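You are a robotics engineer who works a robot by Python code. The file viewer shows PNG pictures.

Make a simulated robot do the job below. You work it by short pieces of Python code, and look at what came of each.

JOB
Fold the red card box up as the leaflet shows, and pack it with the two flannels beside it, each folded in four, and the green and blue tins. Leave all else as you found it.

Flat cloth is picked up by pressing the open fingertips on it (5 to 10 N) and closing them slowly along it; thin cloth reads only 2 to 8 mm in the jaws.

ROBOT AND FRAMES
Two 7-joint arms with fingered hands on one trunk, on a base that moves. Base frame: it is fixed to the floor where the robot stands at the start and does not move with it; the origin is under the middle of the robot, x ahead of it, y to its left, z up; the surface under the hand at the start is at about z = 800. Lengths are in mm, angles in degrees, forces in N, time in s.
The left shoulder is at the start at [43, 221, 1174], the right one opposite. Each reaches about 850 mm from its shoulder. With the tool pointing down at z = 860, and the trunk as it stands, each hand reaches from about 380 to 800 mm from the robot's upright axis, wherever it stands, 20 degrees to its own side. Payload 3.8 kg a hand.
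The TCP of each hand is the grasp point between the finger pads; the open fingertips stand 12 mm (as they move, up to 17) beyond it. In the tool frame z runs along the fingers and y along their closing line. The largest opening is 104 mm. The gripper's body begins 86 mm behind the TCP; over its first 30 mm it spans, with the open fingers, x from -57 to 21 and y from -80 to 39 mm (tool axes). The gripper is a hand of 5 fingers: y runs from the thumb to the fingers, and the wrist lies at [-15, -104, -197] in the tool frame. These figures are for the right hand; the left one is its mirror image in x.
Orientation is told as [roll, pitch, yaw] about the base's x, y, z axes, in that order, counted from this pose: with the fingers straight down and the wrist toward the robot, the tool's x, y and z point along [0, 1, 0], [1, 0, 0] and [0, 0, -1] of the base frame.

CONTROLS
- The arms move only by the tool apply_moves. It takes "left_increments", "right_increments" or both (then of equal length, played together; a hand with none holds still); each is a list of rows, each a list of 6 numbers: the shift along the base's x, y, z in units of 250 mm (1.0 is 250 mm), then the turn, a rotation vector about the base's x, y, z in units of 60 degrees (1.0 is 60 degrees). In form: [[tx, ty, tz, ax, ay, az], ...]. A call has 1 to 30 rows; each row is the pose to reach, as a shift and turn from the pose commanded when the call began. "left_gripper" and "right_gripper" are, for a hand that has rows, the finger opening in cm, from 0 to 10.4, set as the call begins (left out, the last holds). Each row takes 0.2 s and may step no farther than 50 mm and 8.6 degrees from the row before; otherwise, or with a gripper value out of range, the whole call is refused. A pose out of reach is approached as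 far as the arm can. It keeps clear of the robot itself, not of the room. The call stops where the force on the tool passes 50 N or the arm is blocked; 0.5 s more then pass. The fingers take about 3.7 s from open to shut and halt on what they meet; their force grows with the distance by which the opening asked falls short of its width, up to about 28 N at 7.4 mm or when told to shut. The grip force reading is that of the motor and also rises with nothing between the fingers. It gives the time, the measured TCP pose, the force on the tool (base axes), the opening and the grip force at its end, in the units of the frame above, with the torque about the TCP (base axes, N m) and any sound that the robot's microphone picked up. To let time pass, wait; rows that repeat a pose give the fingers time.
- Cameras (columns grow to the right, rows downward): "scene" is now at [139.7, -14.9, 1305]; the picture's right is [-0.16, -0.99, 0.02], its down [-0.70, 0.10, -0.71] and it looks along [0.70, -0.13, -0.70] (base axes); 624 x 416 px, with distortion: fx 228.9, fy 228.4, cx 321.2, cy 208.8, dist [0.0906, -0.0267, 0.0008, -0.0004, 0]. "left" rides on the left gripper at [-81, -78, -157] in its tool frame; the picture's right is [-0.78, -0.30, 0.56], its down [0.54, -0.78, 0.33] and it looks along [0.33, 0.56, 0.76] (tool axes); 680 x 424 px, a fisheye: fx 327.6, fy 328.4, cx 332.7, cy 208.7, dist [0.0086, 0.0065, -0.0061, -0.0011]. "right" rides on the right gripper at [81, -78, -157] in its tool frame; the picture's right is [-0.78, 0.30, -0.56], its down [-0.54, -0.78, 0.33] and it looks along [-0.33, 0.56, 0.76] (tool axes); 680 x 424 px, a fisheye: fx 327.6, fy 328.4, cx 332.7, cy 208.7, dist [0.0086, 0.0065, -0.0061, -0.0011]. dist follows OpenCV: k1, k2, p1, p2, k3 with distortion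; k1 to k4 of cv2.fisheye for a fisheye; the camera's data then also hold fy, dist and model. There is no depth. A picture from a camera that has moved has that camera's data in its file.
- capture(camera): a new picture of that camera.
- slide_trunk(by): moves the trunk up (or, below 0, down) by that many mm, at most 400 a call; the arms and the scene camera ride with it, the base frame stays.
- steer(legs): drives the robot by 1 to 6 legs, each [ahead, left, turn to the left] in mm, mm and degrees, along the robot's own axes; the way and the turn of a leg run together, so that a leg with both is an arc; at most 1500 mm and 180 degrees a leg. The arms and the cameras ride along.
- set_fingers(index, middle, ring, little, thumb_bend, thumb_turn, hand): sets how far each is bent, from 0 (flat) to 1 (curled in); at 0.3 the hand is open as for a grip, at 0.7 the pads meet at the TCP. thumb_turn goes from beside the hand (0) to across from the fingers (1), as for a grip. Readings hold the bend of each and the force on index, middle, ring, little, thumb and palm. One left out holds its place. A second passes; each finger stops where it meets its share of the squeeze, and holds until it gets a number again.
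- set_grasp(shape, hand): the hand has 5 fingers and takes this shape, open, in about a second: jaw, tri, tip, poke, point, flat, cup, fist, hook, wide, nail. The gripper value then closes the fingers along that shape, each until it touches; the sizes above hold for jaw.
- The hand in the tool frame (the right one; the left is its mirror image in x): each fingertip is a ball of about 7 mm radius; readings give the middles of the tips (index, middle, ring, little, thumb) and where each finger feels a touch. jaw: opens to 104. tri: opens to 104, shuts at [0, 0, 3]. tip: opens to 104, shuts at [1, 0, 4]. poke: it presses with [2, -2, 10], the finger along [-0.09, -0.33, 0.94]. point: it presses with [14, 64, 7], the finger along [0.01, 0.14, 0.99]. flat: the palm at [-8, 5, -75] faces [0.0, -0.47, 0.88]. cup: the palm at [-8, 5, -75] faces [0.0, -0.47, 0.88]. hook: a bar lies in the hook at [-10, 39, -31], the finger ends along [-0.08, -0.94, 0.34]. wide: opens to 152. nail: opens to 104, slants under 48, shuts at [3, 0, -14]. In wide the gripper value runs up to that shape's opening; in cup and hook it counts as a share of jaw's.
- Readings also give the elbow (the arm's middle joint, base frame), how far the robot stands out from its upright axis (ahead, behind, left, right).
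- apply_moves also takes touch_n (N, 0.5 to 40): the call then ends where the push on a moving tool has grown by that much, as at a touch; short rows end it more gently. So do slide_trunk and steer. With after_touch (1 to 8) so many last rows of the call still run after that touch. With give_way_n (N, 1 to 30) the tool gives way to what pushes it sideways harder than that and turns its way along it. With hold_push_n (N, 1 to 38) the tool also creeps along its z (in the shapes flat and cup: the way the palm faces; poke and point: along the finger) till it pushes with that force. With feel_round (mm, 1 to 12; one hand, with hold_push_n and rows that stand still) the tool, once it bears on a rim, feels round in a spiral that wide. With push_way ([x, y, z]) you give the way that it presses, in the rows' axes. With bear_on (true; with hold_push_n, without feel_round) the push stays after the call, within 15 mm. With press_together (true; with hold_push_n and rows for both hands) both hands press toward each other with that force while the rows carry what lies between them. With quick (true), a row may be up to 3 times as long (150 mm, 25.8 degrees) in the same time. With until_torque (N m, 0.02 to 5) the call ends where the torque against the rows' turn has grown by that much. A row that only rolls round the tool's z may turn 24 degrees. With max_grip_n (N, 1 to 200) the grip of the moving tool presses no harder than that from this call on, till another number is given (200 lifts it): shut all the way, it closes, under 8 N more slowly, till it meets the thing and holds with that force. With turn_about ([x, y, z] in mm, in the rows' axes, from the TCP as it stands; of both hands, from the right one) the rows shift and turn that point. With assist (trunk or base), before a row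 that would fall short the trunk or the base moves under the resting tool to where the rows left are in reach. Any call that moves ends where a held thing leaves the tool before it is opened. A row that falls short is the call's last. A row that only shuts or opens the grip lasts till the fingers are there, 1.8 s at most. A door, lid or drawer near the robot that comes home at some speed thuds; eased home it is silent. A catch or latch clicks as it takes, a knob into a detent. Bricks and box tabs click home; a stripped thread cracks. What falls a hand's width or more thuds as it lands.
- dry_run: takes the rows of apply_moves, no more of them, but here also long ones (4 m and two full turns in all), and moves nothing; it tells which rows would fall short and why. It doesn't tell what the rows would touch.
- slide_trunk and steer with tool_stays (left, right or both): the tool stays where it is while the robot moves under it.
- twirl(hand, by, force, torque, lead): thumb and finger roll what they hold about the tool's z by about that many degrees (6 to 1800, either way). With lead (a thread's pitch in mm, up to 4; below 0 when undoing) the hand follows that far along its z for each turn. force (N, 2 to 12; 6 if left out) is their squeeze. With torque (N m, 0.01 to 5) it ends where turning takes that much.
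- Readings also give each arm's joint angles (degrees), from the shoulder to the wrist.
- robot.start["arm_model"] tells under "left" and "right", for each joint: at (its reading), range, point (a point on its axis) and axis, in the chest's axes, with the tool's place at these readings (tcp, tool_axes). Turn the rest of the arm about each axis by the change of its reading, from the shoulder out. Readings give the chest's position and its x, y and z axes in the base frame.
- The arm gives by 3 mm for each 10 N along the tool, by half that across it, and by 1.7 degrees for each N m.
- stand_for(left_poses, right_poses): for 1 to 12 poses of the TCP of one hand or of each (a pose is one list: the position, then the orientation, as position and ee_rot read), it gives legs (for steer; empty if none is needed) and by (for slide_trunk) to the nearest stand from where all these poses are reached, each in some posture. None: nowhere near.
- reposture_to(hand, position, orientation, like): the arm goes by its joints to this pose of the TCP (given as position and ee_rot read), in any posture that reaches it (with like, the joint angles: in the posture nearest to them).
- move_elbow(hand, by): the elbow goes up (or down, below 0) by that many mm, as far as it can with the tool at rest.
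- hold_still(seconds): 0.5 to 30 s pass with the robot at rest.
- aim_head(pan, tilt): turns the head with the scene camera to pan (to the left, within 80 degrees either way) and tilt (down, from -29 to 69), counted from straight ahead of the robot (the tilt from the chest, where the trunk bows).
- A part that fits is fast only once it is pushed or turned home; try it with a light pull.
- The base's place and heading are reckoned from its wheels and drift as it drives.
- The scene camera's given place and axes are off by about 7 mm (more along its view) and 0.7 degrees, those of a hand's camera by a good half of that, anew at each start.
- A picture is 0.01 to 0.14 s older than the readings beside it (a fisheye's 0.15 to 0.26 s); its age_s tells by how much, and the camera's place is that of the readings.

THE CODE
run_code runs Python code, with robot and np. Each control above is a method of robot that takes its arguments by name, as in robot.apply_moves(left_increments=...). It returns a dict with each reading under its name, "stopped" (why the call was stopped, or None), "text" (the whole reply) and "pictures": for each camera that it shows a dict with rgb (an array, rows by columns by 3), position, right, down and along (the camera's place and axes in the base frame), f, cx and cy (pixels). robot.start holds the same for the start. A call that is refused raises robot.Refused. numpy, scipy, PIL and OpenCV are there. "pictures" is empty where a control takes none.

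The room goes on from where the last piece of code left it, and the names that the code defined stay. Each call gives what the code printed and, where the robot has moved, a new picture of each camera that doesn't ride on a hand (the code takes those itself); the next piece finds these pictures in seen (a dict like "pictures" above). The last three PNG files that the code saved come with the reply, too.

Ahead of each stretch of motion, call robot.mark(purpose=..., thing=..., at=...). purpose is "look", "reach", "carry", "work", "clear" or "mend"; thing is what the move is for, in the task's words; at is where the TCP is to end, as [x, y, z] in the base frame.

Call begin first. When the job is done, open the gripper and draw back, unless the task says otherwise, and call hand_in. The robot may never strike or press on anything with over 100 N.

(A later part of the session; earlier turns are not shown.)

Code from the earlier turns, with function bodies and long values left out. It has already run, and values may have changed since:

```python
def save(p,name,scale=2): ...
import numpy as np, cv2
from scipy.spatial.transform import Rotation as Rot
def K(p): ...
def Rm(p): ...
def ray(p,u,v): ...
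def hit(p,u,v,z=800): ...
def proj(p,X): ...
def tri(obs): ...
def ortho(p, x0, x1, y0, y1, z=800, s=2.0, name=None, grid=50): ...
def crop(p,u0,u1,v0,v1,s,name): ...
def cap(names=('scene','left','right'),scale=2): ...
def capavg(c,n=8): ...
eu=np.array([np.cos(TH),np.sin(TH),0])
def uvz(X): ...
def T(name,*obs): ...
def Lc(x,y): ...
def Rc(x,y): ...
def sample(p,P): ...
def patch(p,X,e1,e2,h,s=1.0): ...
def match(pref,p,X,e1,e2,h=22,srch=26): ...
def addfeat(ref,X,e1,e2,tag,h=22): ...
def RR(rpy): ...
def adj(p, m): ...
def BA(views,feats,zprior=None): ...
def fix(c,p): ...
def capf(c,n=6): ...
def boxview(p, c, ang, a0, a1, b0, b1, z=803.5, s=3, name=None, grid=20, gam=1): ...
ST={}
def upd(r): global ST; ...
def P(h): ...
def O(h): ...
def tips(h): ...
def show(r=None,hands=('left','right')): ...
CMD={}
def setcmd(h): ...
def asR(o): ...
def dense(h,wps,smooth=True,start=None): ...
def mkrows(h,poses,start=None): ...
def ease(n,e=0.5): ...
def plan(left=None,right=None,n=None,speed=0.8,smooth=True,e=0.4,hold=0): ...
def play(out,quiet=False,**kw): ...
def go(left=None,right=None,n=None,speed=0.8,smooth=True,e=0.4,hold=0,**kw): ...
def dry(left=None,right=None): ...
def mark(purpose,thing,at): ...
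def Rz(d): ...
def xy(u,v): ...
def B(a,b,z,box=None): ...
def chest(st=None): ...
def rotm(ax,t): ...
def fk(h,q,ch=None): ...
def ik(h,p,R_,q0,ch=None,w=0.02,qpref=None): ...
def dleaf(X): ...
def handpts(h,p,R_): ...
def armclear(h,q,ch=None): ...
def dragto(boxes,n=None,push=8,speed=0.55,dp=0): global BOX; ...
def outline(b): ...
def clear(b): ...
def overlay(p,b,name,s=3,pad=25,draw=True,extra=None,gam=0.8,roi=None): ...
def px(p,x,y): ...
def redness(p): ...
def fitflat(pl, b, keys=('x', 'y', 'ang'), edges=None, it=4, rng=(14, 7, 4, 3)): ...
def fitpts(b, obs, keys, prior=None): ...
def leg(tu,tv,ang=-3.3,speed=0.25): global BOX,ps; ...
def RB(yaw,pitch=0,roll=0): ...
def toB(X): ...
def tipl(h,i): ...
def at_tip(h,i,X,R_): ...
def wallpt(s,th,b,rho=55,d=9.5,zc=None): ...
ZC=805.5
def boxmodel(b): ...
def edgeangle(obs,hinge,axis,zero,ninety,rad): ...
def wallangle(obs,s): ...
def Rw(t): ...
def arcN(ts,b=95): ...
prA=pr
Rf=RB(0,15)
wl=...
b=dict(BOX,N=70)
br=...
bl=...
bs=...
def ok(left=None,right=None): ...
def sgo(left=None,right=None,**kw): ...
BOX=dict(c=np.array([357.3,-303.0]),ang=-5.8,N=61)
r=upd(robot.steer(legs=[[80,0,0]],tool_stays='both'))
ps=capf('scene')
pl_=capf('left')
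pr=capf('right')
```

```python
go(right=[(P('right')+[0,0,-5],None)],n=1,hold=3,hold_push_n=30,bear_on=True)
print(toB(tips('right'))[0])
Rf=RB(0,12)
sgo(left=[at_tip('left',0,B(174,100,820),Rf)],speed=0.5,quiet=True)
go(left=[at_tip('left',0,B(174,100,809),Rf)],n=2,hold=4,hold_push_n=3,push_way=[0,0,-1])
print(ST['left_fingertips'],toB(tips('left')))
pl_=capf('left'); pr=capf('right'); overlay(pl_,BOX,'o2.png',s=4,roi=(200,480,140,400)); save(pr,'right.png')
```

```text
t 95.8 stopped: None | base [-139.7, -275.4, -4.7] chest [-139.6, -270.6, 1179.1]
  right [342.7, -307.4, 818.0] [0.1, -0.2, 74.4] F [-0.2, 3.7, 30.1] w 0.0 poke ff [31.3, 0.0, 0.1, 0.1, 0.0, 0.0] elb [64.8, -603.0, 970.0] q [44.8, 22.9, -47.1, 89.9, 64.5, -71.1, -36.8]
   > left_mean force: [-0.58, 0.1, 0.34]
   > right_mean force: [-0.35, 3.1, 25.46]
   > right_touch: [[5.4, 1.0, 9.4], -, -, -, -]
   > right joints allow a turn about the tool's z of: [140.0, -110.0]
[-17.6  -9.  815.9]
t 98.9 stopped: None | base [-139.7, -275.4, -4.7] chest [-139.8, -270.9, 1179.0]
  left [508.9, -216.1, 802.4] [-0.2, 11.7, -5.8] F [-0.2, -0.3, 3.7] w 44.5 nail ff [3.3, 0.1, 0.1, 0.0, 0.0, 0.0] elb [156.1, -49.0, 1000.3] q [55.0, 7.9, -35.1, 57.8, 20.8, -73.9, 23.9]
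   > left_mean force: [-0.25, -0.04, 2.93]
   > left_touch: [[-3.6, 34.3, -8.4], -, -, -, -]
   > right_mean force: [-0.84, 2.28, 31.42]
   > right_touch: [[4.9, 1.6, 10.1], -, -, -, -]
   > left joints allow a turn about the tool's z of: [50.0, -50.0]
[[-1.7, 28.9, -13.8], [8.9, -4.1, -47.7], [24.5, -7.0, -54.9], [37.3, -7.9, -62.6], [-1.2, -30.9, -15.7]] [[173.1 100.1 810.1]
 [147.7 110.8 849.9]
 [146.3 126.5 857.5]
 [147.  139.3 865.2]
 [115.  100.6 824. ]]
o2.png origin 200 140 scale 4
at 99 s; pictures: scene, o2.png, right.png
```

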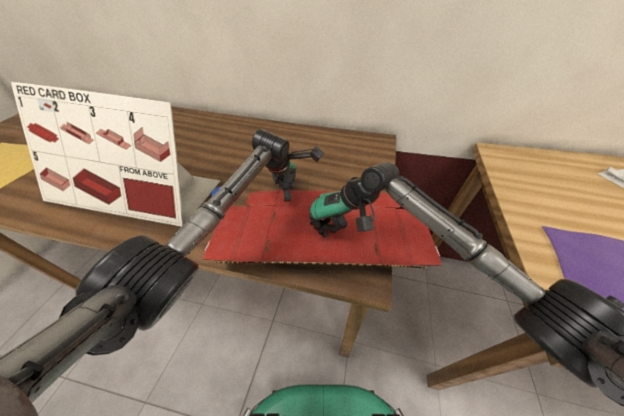

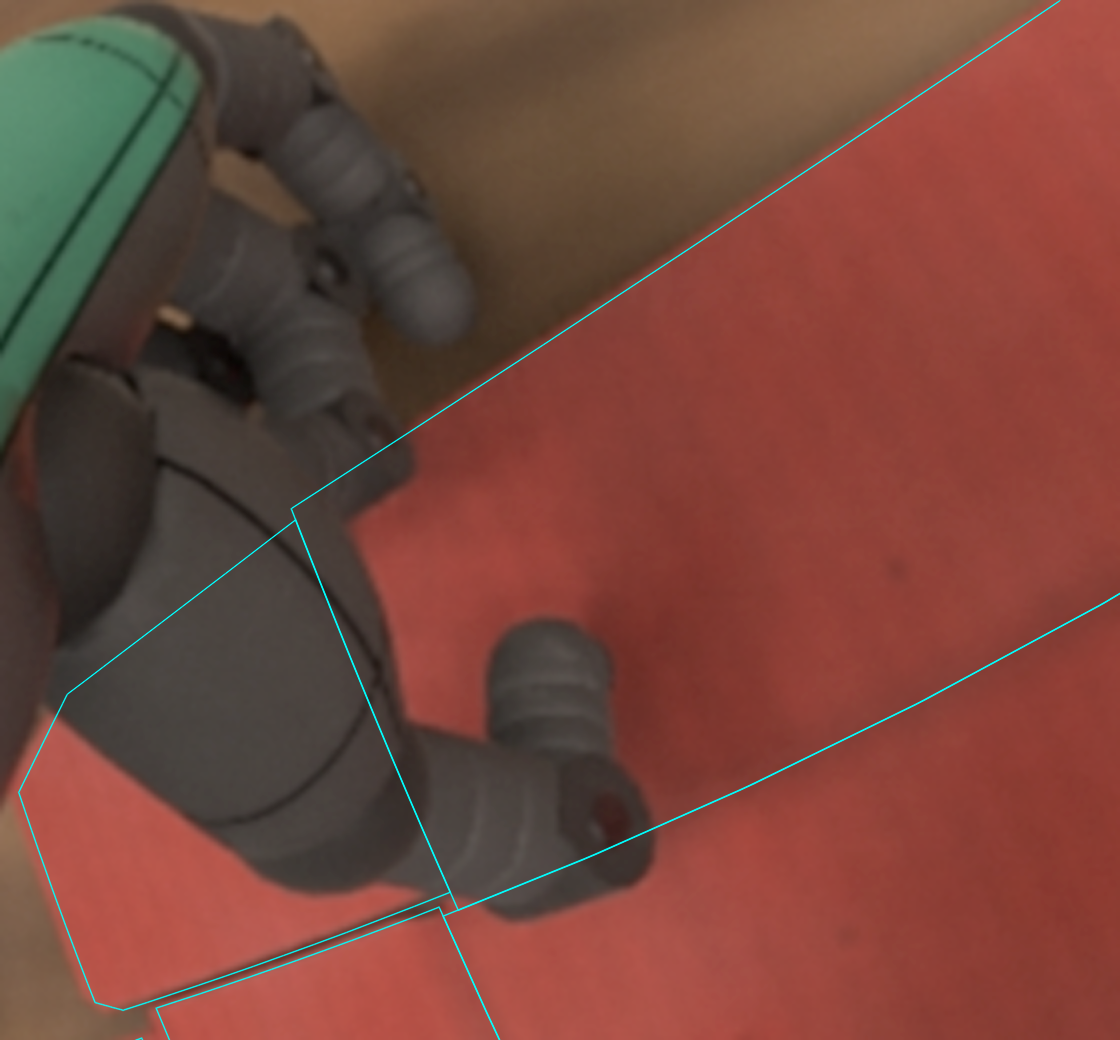

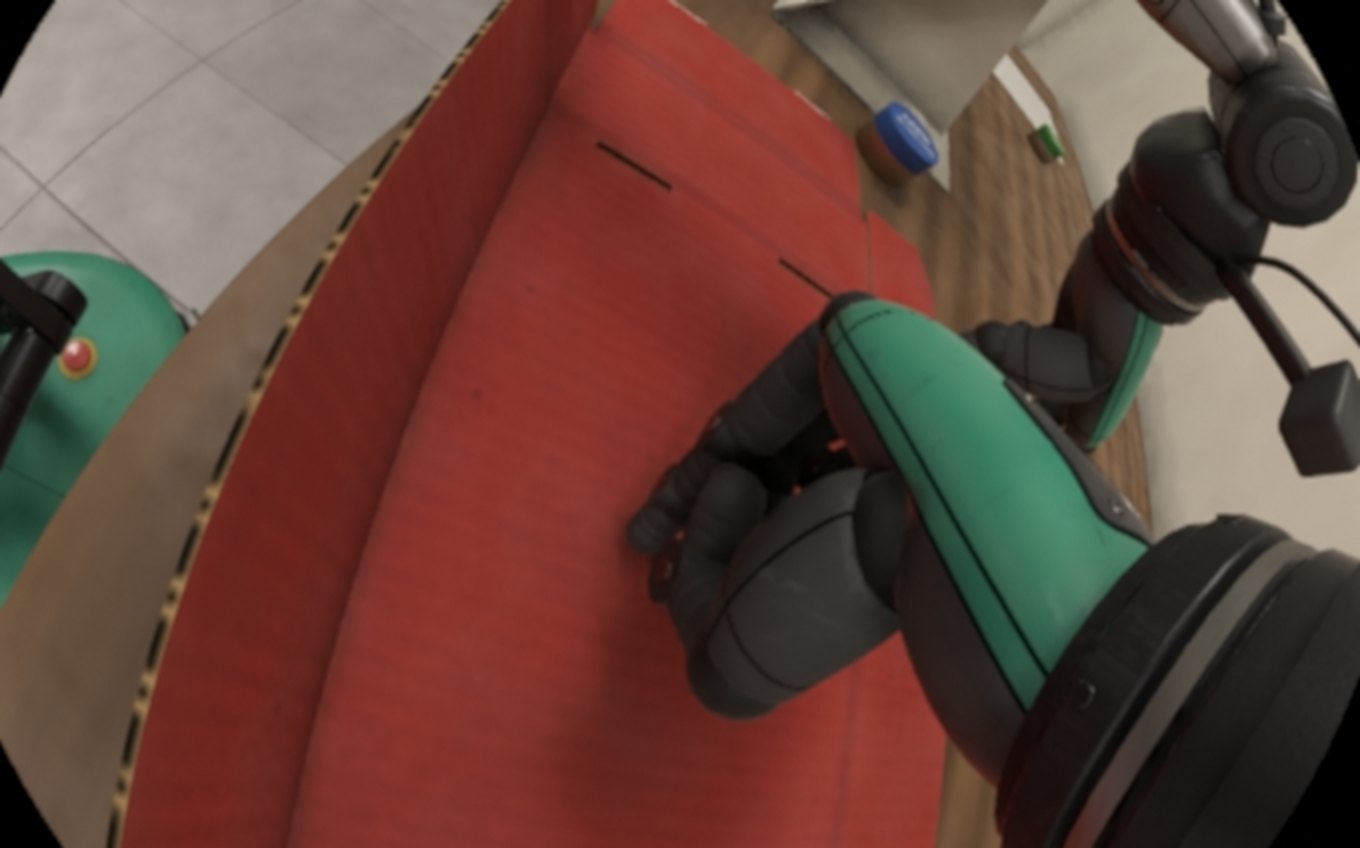

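```python
def touchinfo(h):
    t=ST.get(h+'_touch')
    for l in ST['text'].split('\n'):
        if l.startswith(h+'_touch'):
            v=eval(l.split(':',1)[1].replace('-,','None,').replace('-]','None]'))
            for i,x in enumerate(v[:5]):
                if x is not None: print(h,'finger',i,'touch at',toB(P(h)+O(h)@np.array(x))[0],'tip',toB(tips(h)[i])[0],'offset(tool)',np.round(np.array(x)-tipl(h,i),1),'N',ST[h+'_finger forces'][i])
touchinfo('left')
X=tips('left')[0]; Rf=RB(0,3)
go(left=[at_tip('left',0,X,Rf)],n=3,hold=3,hold_push_n=3,push_way=[0,0,-1]); touchinfo('left'); print(toB(tips('left')))
```

```text
left finger 0 touch at [177.3  98.2 803.7] tip [173.1 100.1 810.1] offset(tool) [-1.9  5.4  5.4] N 3.3
t 100.6 stopped: None | base [-139.7, -275.4, -4.7] chest [-139.4, -270.4, 1178.9]
  left [509.9, -215.6, 798.9] [0.0, 3.2, -5.9] F [-1.2, -0.5, 3.7] w 43.7 nail ff [3.2, 0.1, 0.1, 0.1, 0.0, 0.0] elb [135.0, -30.1, 975.9] q [48.7, 11.4, -36.0, 67.8, 16.0, -68.5, 28.1]
   > left_mean force: [-0.87, -0.17, 3.12]
   > left_touch: [[-5.6, 25.4, -5.9], -, -, -, -]
   > right_mean force: [1.02, 4.18, 29.81]
   > right_touch: [[5.9, -0.1, 9.3], -, -, -, -]
   > left joints allow a turn about the tool's z of: [70.0, -60.0]
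left finger 0 touch at [168.7  96.7 803.4] tip [171.6 101.6 811.4] offset(tool) [-4.9 -2.5  8.2] N 3.2
[[171.6 101.6 811.4]
 [141.6 111.3 846.8]
 [139.1 126.9 854.1]
 [138.7 139.7 861.8]
 [113.  101.2 816.3]]
at 101 s; pictures: scene
```

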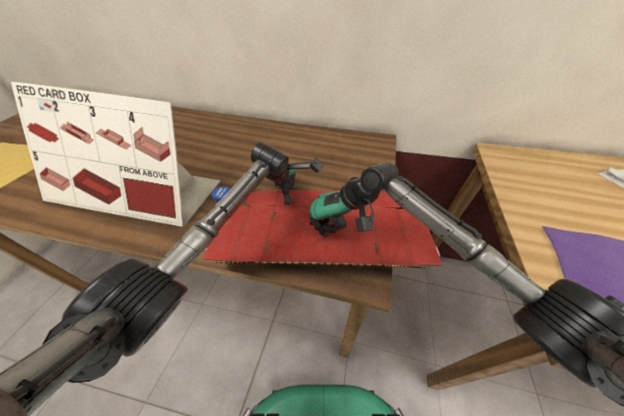

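```python
mark('work','far long wall of the box',at_tip('left',0,wallpt(1,130,100),Rf)[0])
def dB(a,b,z): return Rz(BOX['ang'])@np.array([a,b,z],float)
go(left=[(CMD['left'][0]+dB(-14,0,0),None)],n=5,e=0,hold=2,hold_push_n=3,push_way=[0,0,-1]); touchinfo('left'); print(toB(tips('left'))[0])
pl_=capf('left'); overlay(pl_,BOX,'o2.png',s=6,roi=(240,420,160,300))
```

```text
t 102.5 stopped: None | base [-139.7, -275.5, -4.7] chest [-139.5, -270.9, 1179.0]
  left [496.9, -214.7, 799.2] [0.0, 3.2, -5.8] F [3.3, 0.5, 2.3] w 45.5 nail ff [4.2, 0.0, 0.0, 0.0, 0.0, 0.0] elb [127.0, -22.0, 968.9] q [46.3, 12.9, -35.9, 72.5, 15.6, -70.3, 29.1]
   > left_mean force: [2.28, -0.52, 2.92]
   > left_touch: [[0.1, 25.1, -7.7], -, -, -, -]
   > right_mean force: [2.15, 6.66, 25.32]
   > right_touch: [[6.5, -7.4, 7.0], -, -, -, -]
   > left joints allow a turn about the tool's z of: [70.0, -70.0]
left finger 0 touch at [155.5 102.1 805.5] tip [159.9 100.2 811.7] offset(tool) [ 1.9 -4.1  6.5] N 4.2
[159.9 100.2 811.7]
o2.png origin 240 160 scale 6
at 103 s; pictures: scene, o2.png
```

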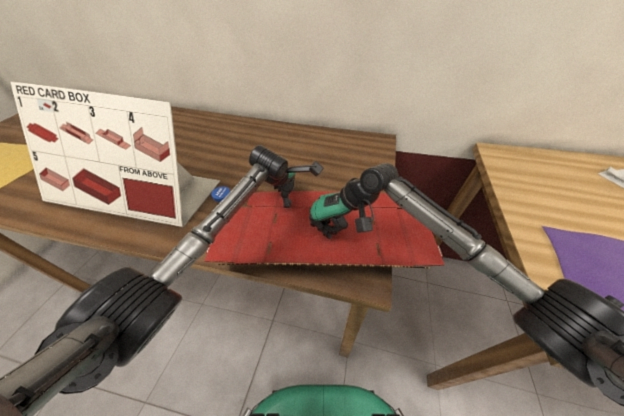

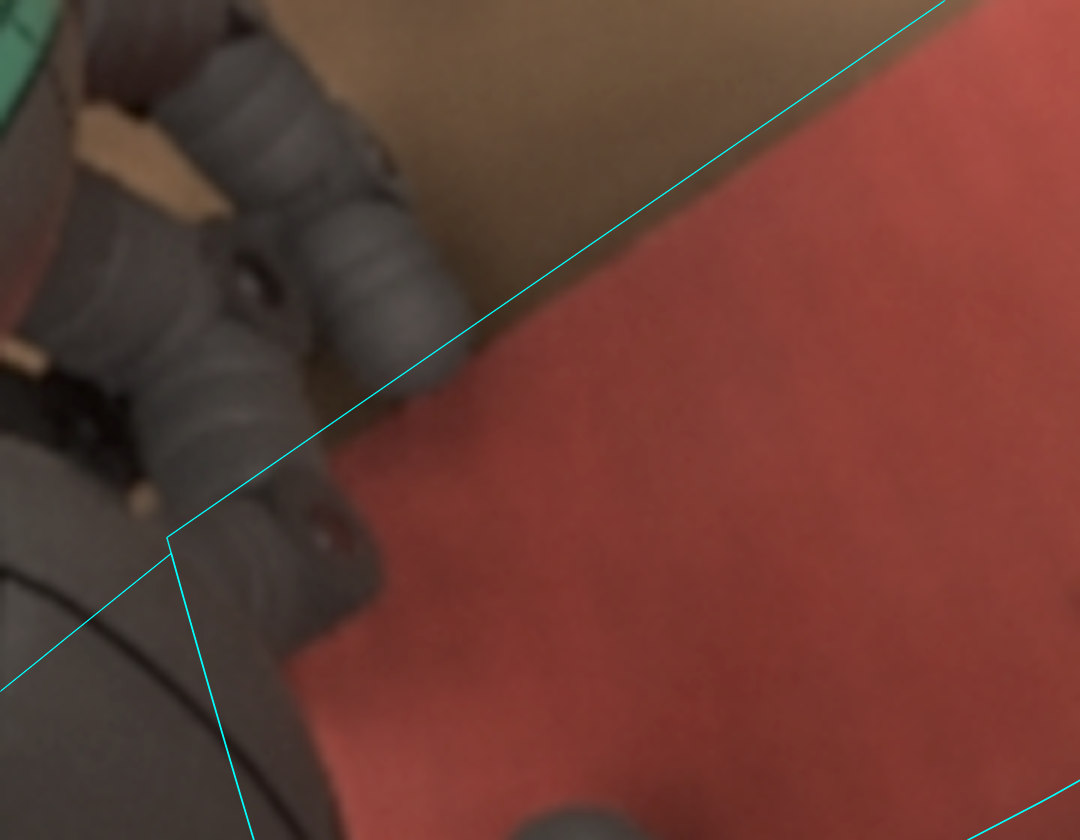

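```python
print(ST['right_fingertips'][0],ST['right_bend'])
def unload(h):
    # take the commanded pose as the measured one less the arm's give
    F=np.array(ST[h+'_contact_force']); CMD[h]=(P(h)-np.array([0.2,0.2,0.42])*F,O(h))
unload('right')
mark('mend','red card box floor',B(-15,-8,816))
Rp=RB(80,-19); tip0=np.array([1.8,6.3,4.7])
sgo(right=[(P('right')+[0,0,6],None),(B(-15,-8,821)-Rp@tip0,Rp)],speed=0.5)
go(right=[(B(-15,-8,809)-Rp@tip0,None)],n=2,hold=4,hold_push_n=26,push_way=[0,0,-1],bear_on=True); touchinfo('right'); print(ST['right_fingertips'][0])
show(hands=('left',)); touchinfo('left')
ps=capf('scene'); pl_=capf('left'); pr=capf('right')
overlay(ps,BOX,'o1.png',s=4); overlay(pl_,BOX,'o2.png',s=2,roi=(0,680,0,424))
```

```text
[3.9, -10.3, -0.5] [0.74, 0.93, 0.95, 0.96, 1.0, 1.0]
t 104.2 stopped: None | base [-139.7, -275.4, -4.7] chest [-137.0, -271.5, 1178.8]
  right [340.2, -322.3, 819.3] [0.0, -18.4, 74.1] F [0.3, -0.3, -0.6] w 0.0 poke ff [0.0, 0.0, 0.0, 0.1, 0.0, 0.0] elb [16.0, -628.0, 948.2] q [33.3, 28.2, -37.1, 93.0, 79.6, -60.2, -52.9]
   > left_touch: [[-4.8, 23.8, -6.2], -, -, -, -]
   > right joints allow a turn about the tool's z of: [130.0, -140.0]
t 105.7 stopped: None | base [-139.7, -275.4, -4.7] chest [-139.8, -271.4, 1178.8]
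  right [340.7, -320.4, 817.9] [-0.2, -19.5, 74.1] F [-3.0, -2.5, 26.3] w 0.0 poke ff [27.8, 0.1, 0.0, 0.1, 0.0, 0.0] elb [15.9, -625.1, 946.1] q [33.0, 27.6, -36.8, 91.9, 80.6, -59.5, -54.6]
   > left_mean force: [-0.14, 0.49, 3.2]
   > left_touch: [[-4.3, 26.1, -7.4], -, -, -, -]
   > right_mean force: [-2.78, -2.16, 28.16]
   > right_touch: [[5.3, 1.5, 9.6], -, -, -, -]
   > right joints allow a turn about the tool's z of: [130.0, -140.0]
right finger 0 touch at [-19.1 -13.5 809.3] tip [-16.9 -18.8 814.3] offset(tool) [3.2 2.9 6.3] N 27.8
[2.1, -1.4, 3.3]
t 105.7 stopped: None | base [-139.7, -275.4, -4.7] chest [-139.8, -271.4, 1178.8]
  left [496.2, -215.2, 799.1] [0.0, 3.2, -5.9] F [0.1, 0.6, 3.1] w 43.4 nail ff [3.0, 0.1, 0.1, 0.0, 0.1, 0.0] elb [126.0, -22.1, 967.9] q [46.2, 12.9, -35.9, 72.6, 15.6, -70.3, 29.2]
   > left_mean force: [-0.14, 0.49, 3.2]
   > left_touch: [[-4.3, 26.1, -7.4], -, -, -, -]
   > right_mean force: [-2.78, -2.16, 28.16]
   > right_touch: [[5.3, 1.5, 9.6], -, -, -, -]
   > right joints allow a turn about the tool's z of: [130.0, -140.0]
left finger 0 touch at [155.8  97.  805. ] tip [160.7 100.3 811.6] offset(tool) [-3.3 -4.5  6.8] N 3.0
o1.png origin 176 164 scale 4
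o2.png origin 0 0 scale 2
at 106 s; pictures: scene, o1.png, o2.png
```

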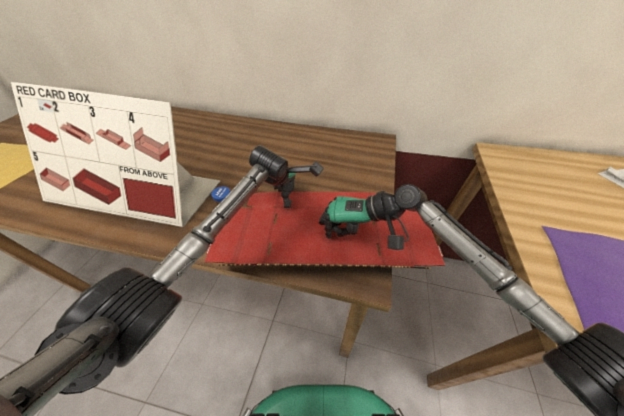

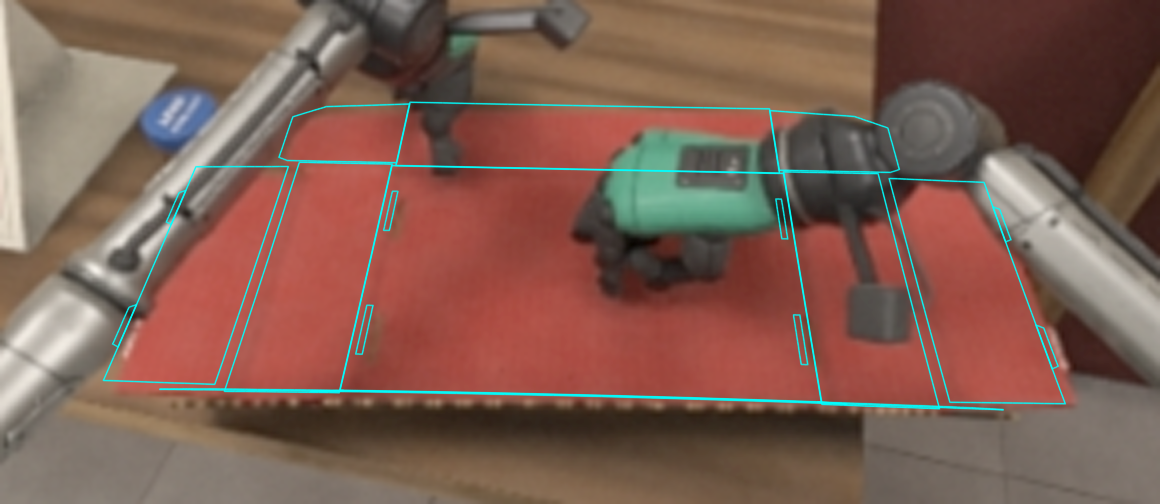

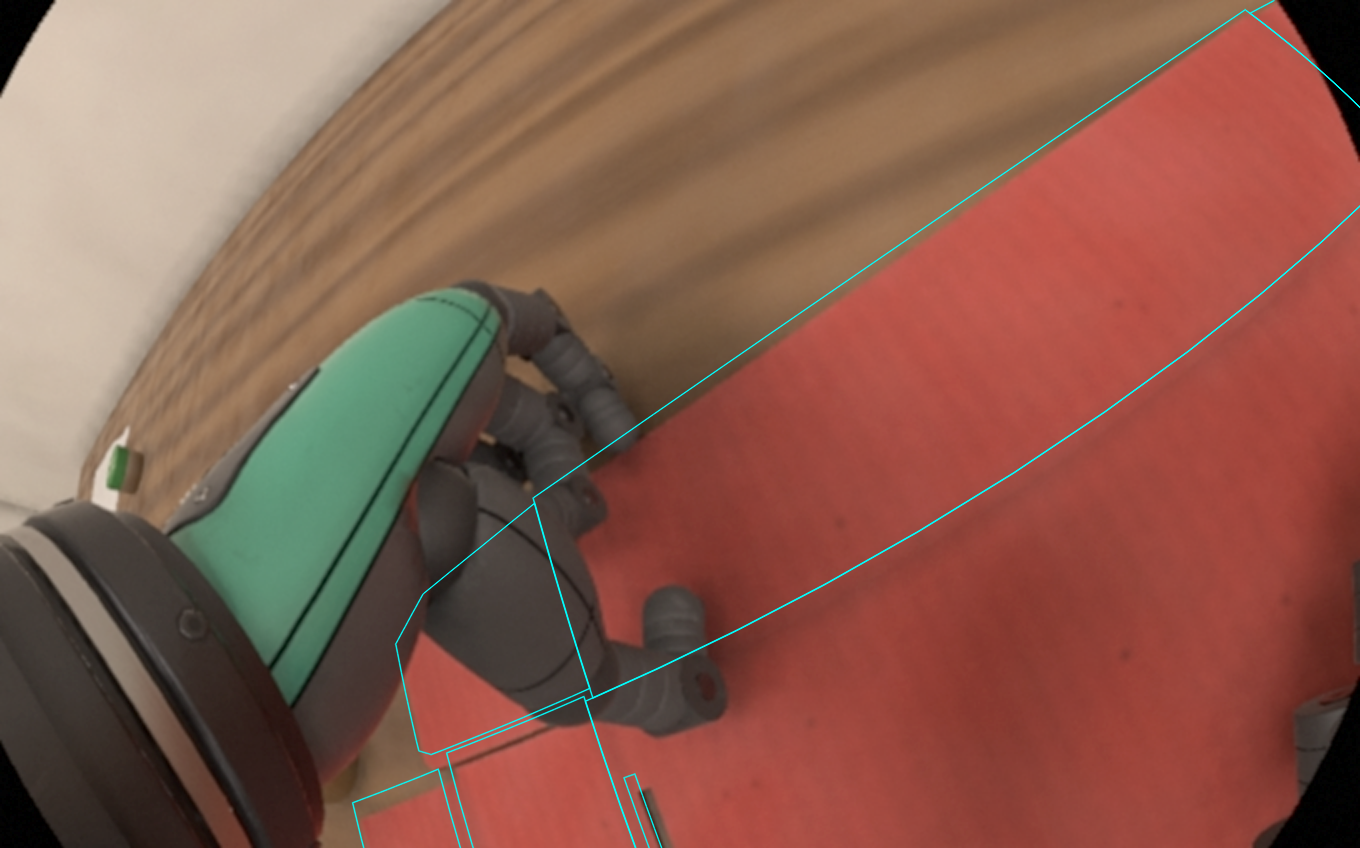

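```python
farE=[(np.array([160.,-140]),np.array([160.,140])),(np.array([160.,141]),np.array([154.,205])),(np.array([93.,212]),np.array([87.,285])),(np.array([87.,285]),np.array([-87.,285])),(np.array([87.,-285]),np.array([-87.,-285])),(np.array([160.,-141]),np.array([154.,-205]))]
bs=fitflat([ps],BOX,edges=farE); bl=fitflat([pl_],BOX,edges=farE[:3]); BOX=fitflat([ps,pl_],BOX,edges=farE)
print(toB(tips('left'))[0])
unload('left'); Rf=RB(0,12)
go(left=[at_tip('left',0,tips('left')[0]+dB(6,-6,3),None if False else O('left')),at_tip('left',0,B(171,68,813),Rf)],speed=0.4,quiet=True)
go(left=[at_tip('left',0,B(170,68,809.5),Rf)],n=1,hold=3,hold_push_n=3,push_way=[0,0,-1]); touchinfo('left')
p_free=P('left')
go(left=[(CMD['left'][0]+dB(-12,0,0),None)],n=8,e=0,touch_n=6); touchinfo('left'); print(toB(tips('left'))[0],toB(P('left'))-toB(p_free)); show(hands=('right',))
pl_=capf('left'); overlay(pl_,BOX,'o2.png',s=6,roi=(240,420,160,300))
```

```text
fit [ 349.18 -310.39] -4.75 uv [ 425.4 -193.3    0. ] n 74 rms 0.25 grow 0.84
fit [ 350.53 -346.03] -5.09 uv [ 437.2 -226.9    0. ] n 43 rms 0.09 grow 0.0
fit [ 351.18 -310.73] -4.69 uv [ 427.4 -193.     0. ] n 121 rms 1.11 grow 0.93
[168.  105.4 811.6]
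t 107.9 stopped: None | base [-139.7, -275.5, -4.7] chest [-139.8, -271.7, 1178.9]
  left [495.4, -254.5, 802.1] [0.3, 11.6, -4.7] F [-0.5, 0.6, 3.1] w 43.0 nail ff [2.8, 0.1, 0.0, 0.0, 0.0, 0.0] elb [153.0, -69.1, 996.1] q [54.4, 4.2, -36.7, 58.6, 16.9, -75.6, 28.8]
   > left_mean force: [-0.48, 0.54, 2.33]
   > left_touch: [[-4.6, 34.2, -7.9], -, -, -, -]
   > right_mean force: [-3.65, -3.86, 25.48]
   > right_touch: [[4.9, 4.3, 10.2], -, -, -, -]
   > left joints allow a turn about the tool's z of: [60.0, -50.0]
left finger 0 touch at [174.2  63.2 802.9] tip [169.7  67.9 809.8] offset(tool) [-4.7  5.8  5.8] N 2.8
t 110.0 stopped: stopped in row 8 (left hand): the force on the tool changed by as much as was asked; the commanded pose now lies on the row's line, as far along as the tool got | base [-139.7, -275.5, -4.7] chest [-139.2, -272.3, 1178.8]
  left [490.3, -254.6, 803.6] [0.3, 11.3, -4.7] F [5.3, -0.2, 1.3] w 46.1 nail ff [7.1, 0.1, 0.1, 0.0, 0.1, 0.0] elb [148.9, -65.1, 991.2] q [53.1, 4.9, -36.6, 61.4, 16.6, -76.6, 29.4]
   > left_touch: [[1.5, 27.4, -6.6], -, -, -, -]
   > right_touch: [[5.4, 5.9, 10.4], -, -, -, -]
   > left joints allow a turn about the tool's z of: [60.0, -50.0]
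   > stopped in row 8 (left hand): the force on the tool changed by as much as was asked; the commanded pose now lies on the row's line, as far along as the tool got
left finger 0 touch at [162.2  68.8 804.7] tip [166.5  66.9 809.6] offset(tool) [ 1.9 -3.2  5.6] N 7.1
[166.5  66.9 809.6] [[-5.  -0.5  1.5]]
t 110.0 stopped: stopped in row 8 (left hand): the force on the tool changed by as much as was asked; the commanded pose now lies on the row's line, as far along as the tool got | base [-139.7, -275.5, -4.7] chest [-139.2, -272.3, 1178.8]
  right [340.2, -322.8, 817.1] [-0.1, -19.5, 74.2] F [-5.6, -5.9, 25.9] w 0.0 poke ff [32.1, 0.0, 0.1, 0.0, 0.1, 0.1] elb [15.1, -625.9, 946.0] q [32.8, 27.8, -36.7, 92.0, 80.7, -59.6, -54.8]
   > left_touch: [[1.5, 27.4, -6.6], -, -, -, -]
   > right_touch: [[5.4, 5.9, 10.4], -, -, -, -]
   > left joints allow a turn about the tool's z of: [60.0, -50.0]
   > stopped in row 8 (left hand): the force on the tool changed by as much as was asked; the commanded pose now lies on the row's line, as far along as the tool got
o2.png origin 240 160 scale 6
at 110 s; pictures: scene, o2.png
```

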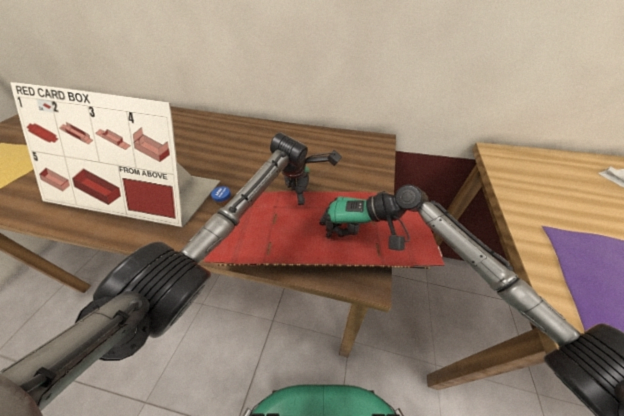

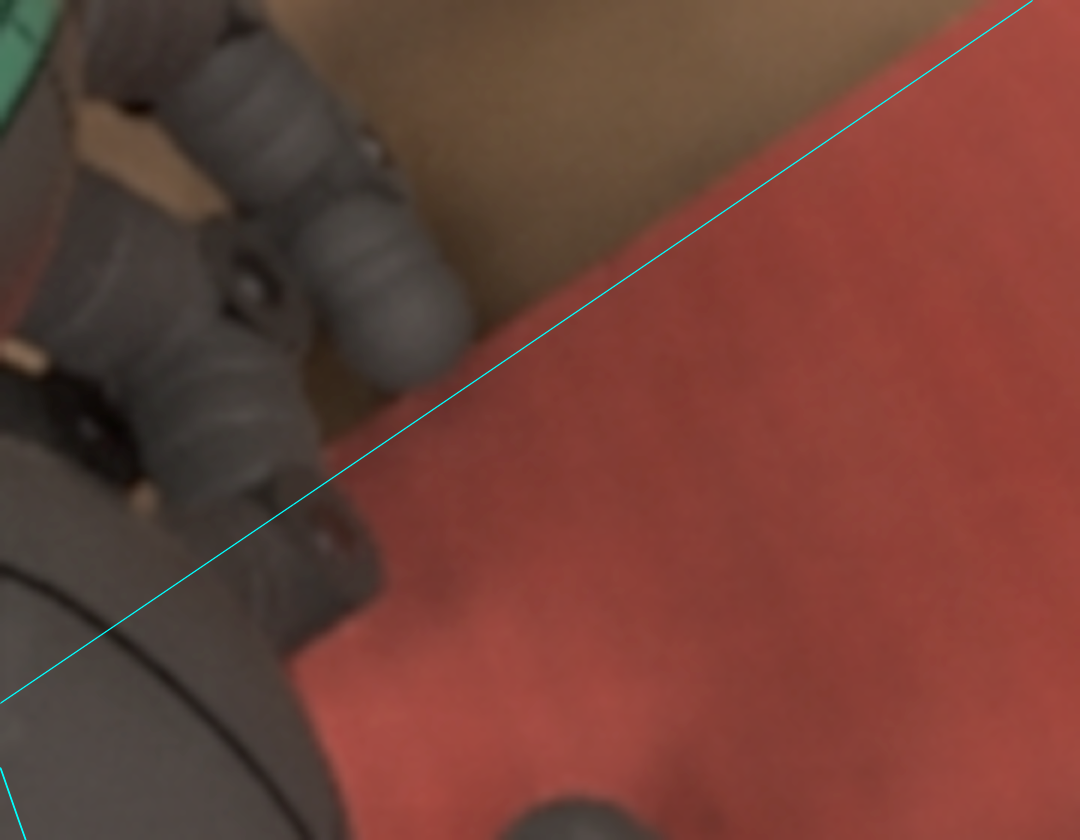

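```python
setcmd('left'); p0=P('left')
wps=[(p0+dB(-68*(1-np.cos(np.radians(t))),0,68*np.sin(np.radians(t))),None) for t in (4,8,12,16,20)]
go(left=wps,n=7,e=0,hold=1,hold_push_n=7.5,push_way=[float(x) for x in dB(-1,0,0)]); touchinfo('left'); print(toB(tips('left'))[0]); show(hands=('right',))
pl_=capf('left'); overlay(pl_,dict(BOX,F=18),'o2.png',s=2,roi=(0,680,0,424))
```

```text
t 111.9 stopped: None | base [-139.8, -275.5, -4.7] chest [-140.2, -272.1, 1178.8]
  left [482.8, -253.1, 824.1] [0.3, 12.1, -4.6] F [-0.6, 0.0, 0.5] w 43.0 nail ff [0.0, 0.0, 0.1, 0.0, 0.0, 0.0] elb [149.8, -61.0, 991.8] q [53.2, 5.7, -36.0, 65.3, 17.2, -81.0, 29.5]
   > right_touch: [[4.3, 8.0, 10.7], -, -, -, -]
   > left joints allow a turn about the tool's z of: [70.0, -60.0]
[157.8  66.7 832. ]
t 111.9 stopped: None | base [-139.8, -275.5, -4.7] chest [-140.2, -272.1, 1178.8]
  right [340.0, -322.8, 816.7] [-0.2, -19.7, 74.2] F [-4.1, -6.0, 26.1] w 0.0 poke ff [26.3, 0.1, 0.0, 0.0, 0.0, 0.0] elb [15.1, -625.9, 946.0] q [32.7, 27.8, -36.6, 91.8, 81.0, -59.5, -55.1]
   > right_touch: [[4.3, 8.0, 10.7], -, -, -, -]
   > left joints allow a turn about the tool's z of: [70.0, -60.0]
o2.png origin 0 0 scale 2
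at 112 s; pictures: scene, o2.png
```

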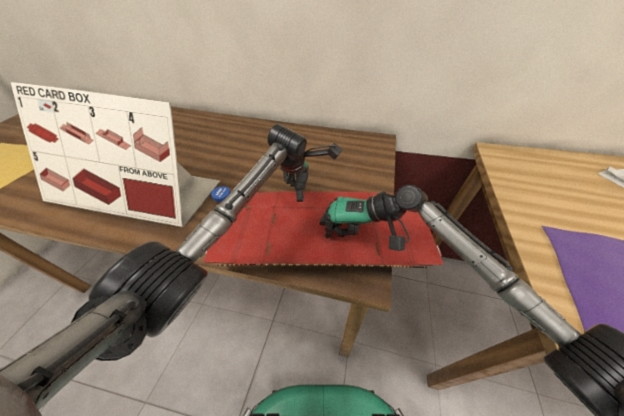

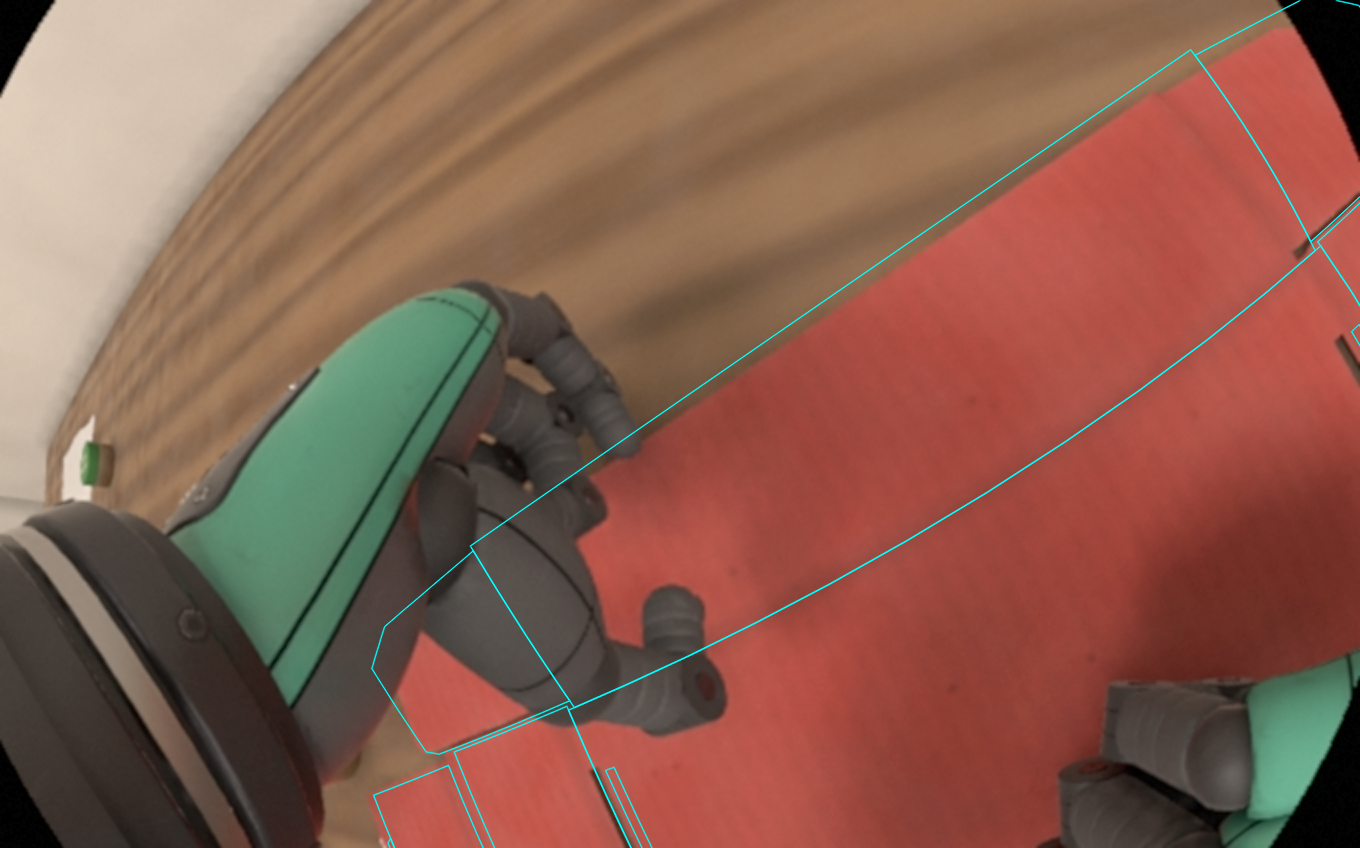

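```python
mark('mend','far long wall of the box',B(160,75,812))
setcmd('left'); unload('right')
Rq=RB(80,-8)
sgo(left=[(B(175,78,835),RB(0,5))],right=[(P('right')+[0,0,12],None),(B(0,-150,835),None),(B(10,-262,826)-Rq@tip0,Rq)],speed=0.7)
r=upd(robot.set_grasp(shape='hook',hand='left')); print(ST['left_fingertips'],ST['left_bend']); print(toB(tips('left')))
ps=capf('scene'); pl_=capf('left'); pr=capf('right')
overlay(ps,BOX,'o1.png',s=4); overlay(pl_,BOX,'o2.png',s=2,roi=(0,680,0,424)); overlay(pr,BOX,'o3.png',s=2,roi=(0,680,0,424))
```

```text
t 114.8 stopped: None | base [-139.7, -275.5, -4.7] chest [-136.6, -271.6, 1178.9]
  left [531.3, -247.7, 834.1] [0.1, 5.3, -4.8] F [-0.3, 0.2, 0.2] w 43.0 nail ff [0.0, 0.0, 0.1, 0.0, 0.0, 0.1] elb [161.1, -66.0, 1007.1] q [56.8, 4.8, -35.5, 58.7, 15.3, -72.1, 28.0]
  right [339.1, -579.9, 824.6] [0.5, -6.9, 75.1] F [0.3, 0.1, -0.5] w 0.0 poke ff [0.1, 0.0, 0.0, 0.0, 0.1, 0.0] elb [-7.1, -708.9, 1005.0] q [35.3, 46.9, -24.7, 80.0, 93.5, -79.9, -73.0]
   > left joints allow a turn about the tool's z of: [60.0, -50.0]
   > right joints allow a turn about the tool's z of: [160.0, -110.0]
[[-7.9, 34.9, -15.7], [10.6, 38.5, -8.1], [28.6, 32.8, -15.1], [47.8, 22.1, -29.3], [-48.9, 49.8, -42.4]] [0.57, 0.49, 0.55, 0.64, 0.76, 0.17]
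[[210.7  69.5 846.5]
 [213.6  88.  838.6]
 [208.6 106.  846.2]
 [199.3 125.2 861.3]
 [227.9  28.4 871.6]]
o1.png origin 178 165 scale 4
o2.png origin 0 0 scale 2
o3.png origin 0 0 scale 2
at 116 s; pictures: scene, o1.png, o2.png, o3.png
```

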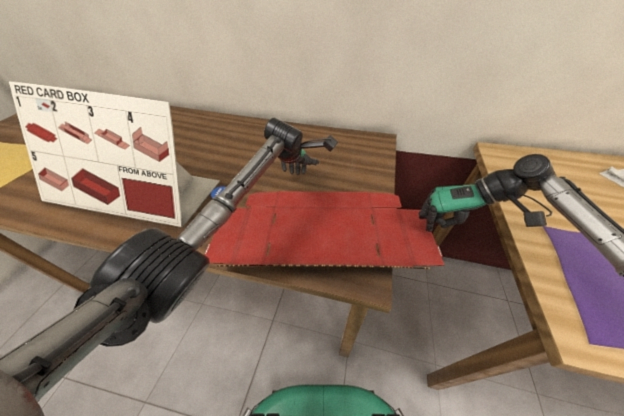

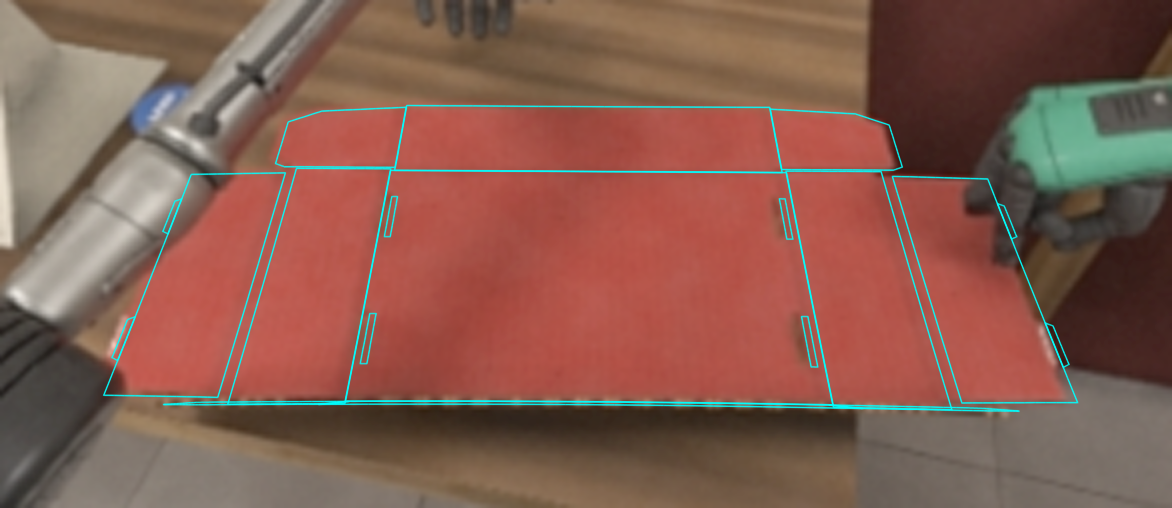

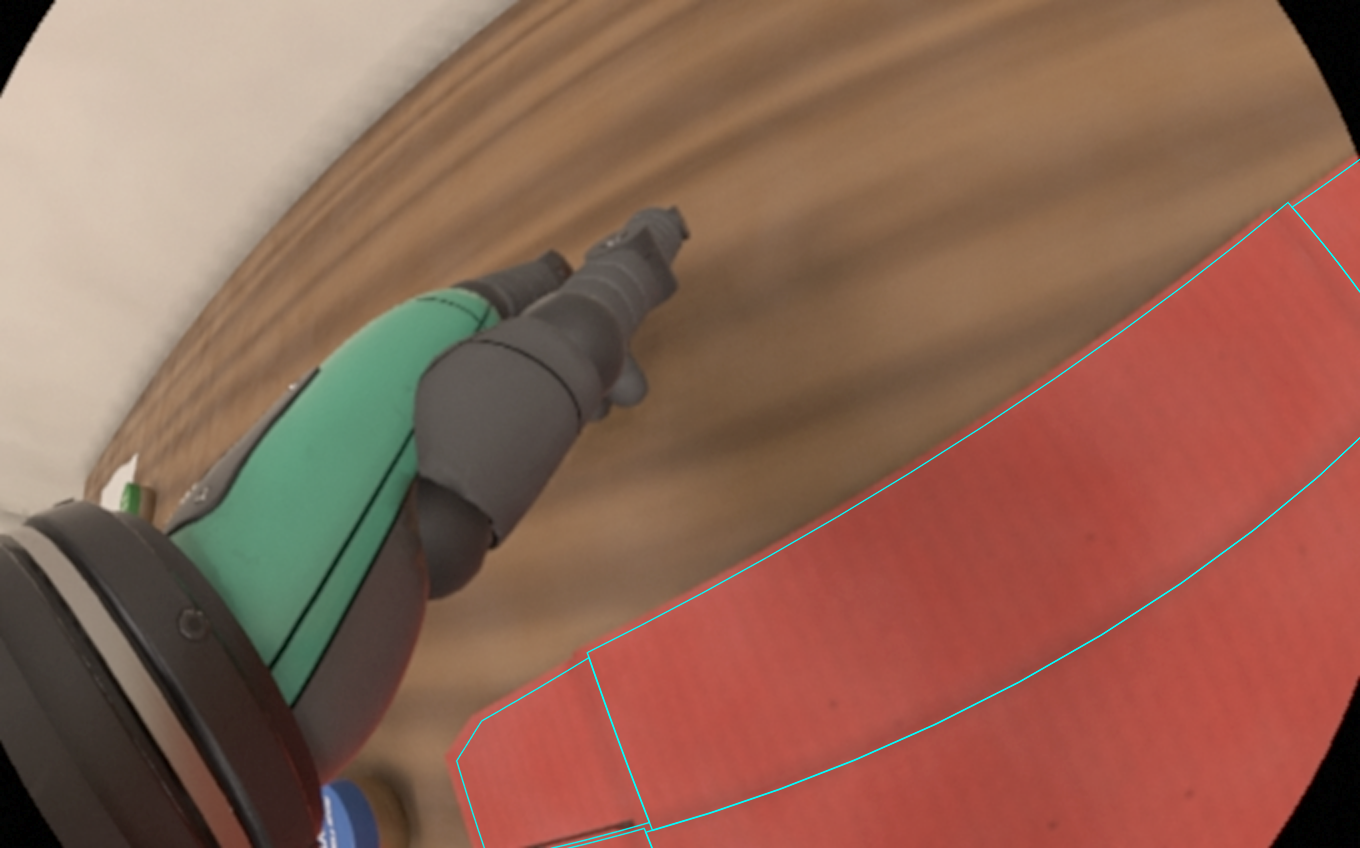

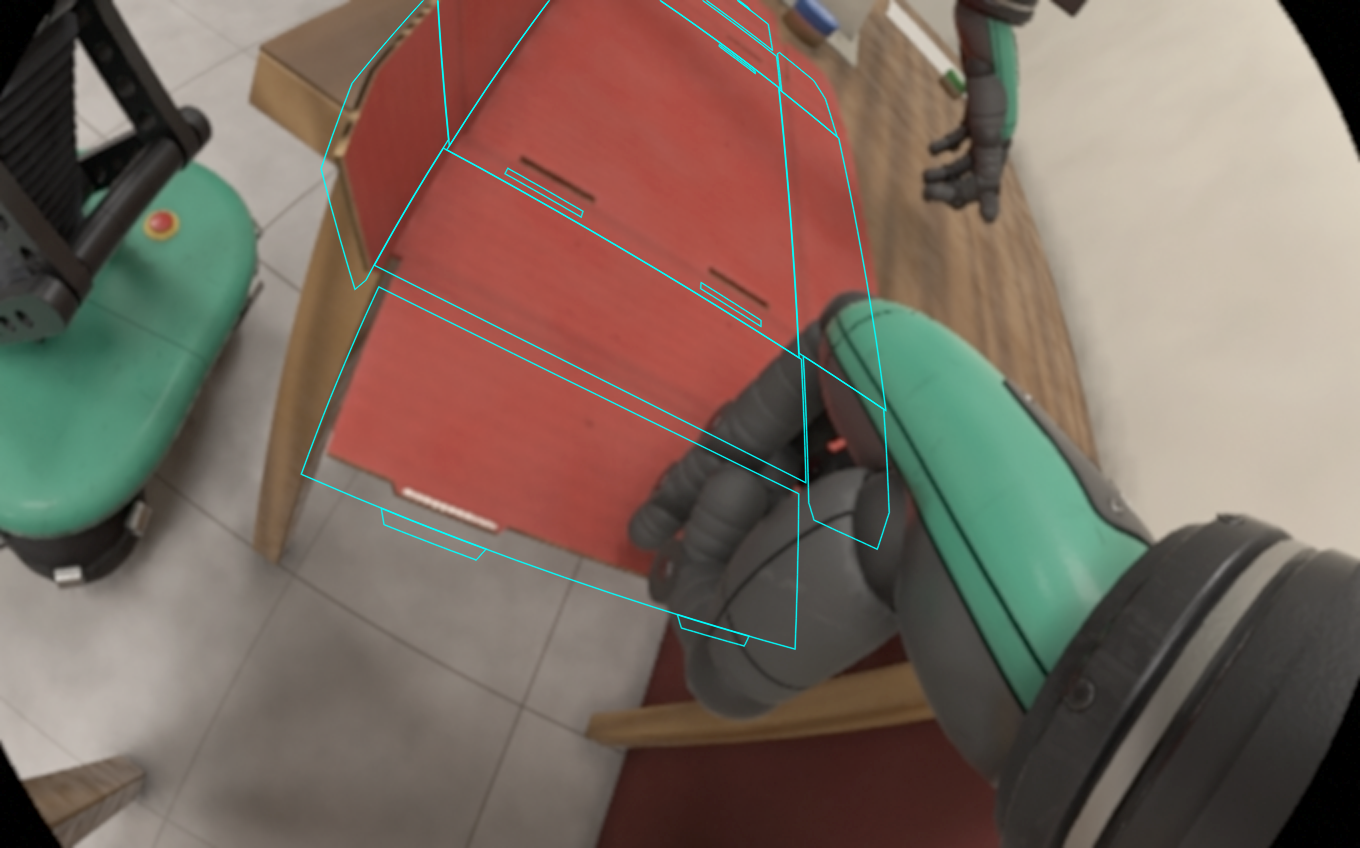

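```python
BOX['c']=BOX['c']+dB(0.5,3,0)[:2]
mark('work','red card box blank (tip it up by its flap)',B(10,-257,800))
Rh=RB(0,8)
sgo(left=[at_tip('left',1,B(182,85,816),Rh)],right=[(B(10,-257,814)-Rq@tip0,Rq),(B(10,-257,799)-Rq@tip0,Rq)],n=7,hold=1); touchinfo('right'); touchinfo('left')
ps=capf('scene'); pl_=capf('left'); pr=capf('right')
def tilted(b,deg):
    # box turned about the table's right edge
    ax=eu; piv=np.array([*xy(425,-370),ZC-3]); Rt=Rot.from_rotvec(np.radians(deg)*ax).as_matrix()
    c=piv+Rt@(np.array([*b['c'],ZC])-piv); e=Rot.from_matrix(Rz(-b['ang'])@Rt@Rz(b['ang'])).as_euler('xyz',degrees=True)
    return dict(b,c=c[:2],z=c[2],rx=e[0],ry=e[1])
overlay(ps,tilted(BOX,6),'o1.png',s=4); overlay(pl_,tilted(BOX,6),'o2.png',s=2,roi=(0,680,0,424))
```

```text
t 118.5 stopped: None | base [-139.7, -275.4, -4.7] chest [-136.6, -271.6, 1178.9]
  left [499.3, -245.5, 812.0] [0.1, 8.0, -4.8] F [-0.5, 0.0, 0.4] w 40.0 hook ff [0.0, 0.0, 0.1, 0.0, 0.0, 0.0] elb [145.0, -54.8, 986.0] q [51.6, 6.7, -35.7, 65.5, 15.3, -75.5, 29.4]
  right [340.9, -571.8, 797.4] [0.6, -6.9, 75.0] F [0.4, -0.1, 1.0] w 0.0 poke ff [1.0, 0.0, 0.1, 0.1, 0.1, 0.0] elb [-4.9, -700.0, 996.1] q [34.5, 44.6, -25.8, 77.4, 92.0, -77.9, -75.2]
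   > right_touch: [[5.4, 2.2, 10.5], -, -, -, -]
   > left joints allow a turn about the tool's z of: [70.0, -60.0]
   > right joints allow a turn about the tool's z of: [280.0, -110.0]
right finger 0 touch at [   5.8 -259.7  787.3] tip [   7.9 -265.1  795.1] offset(tool) [2.9 4.  8.4] N 1.0
o1.png origin 170 156 scale 4
o2.png origin 0 0 scale 2
at 119 s; pictures: scene, o1.png, o2.png
```

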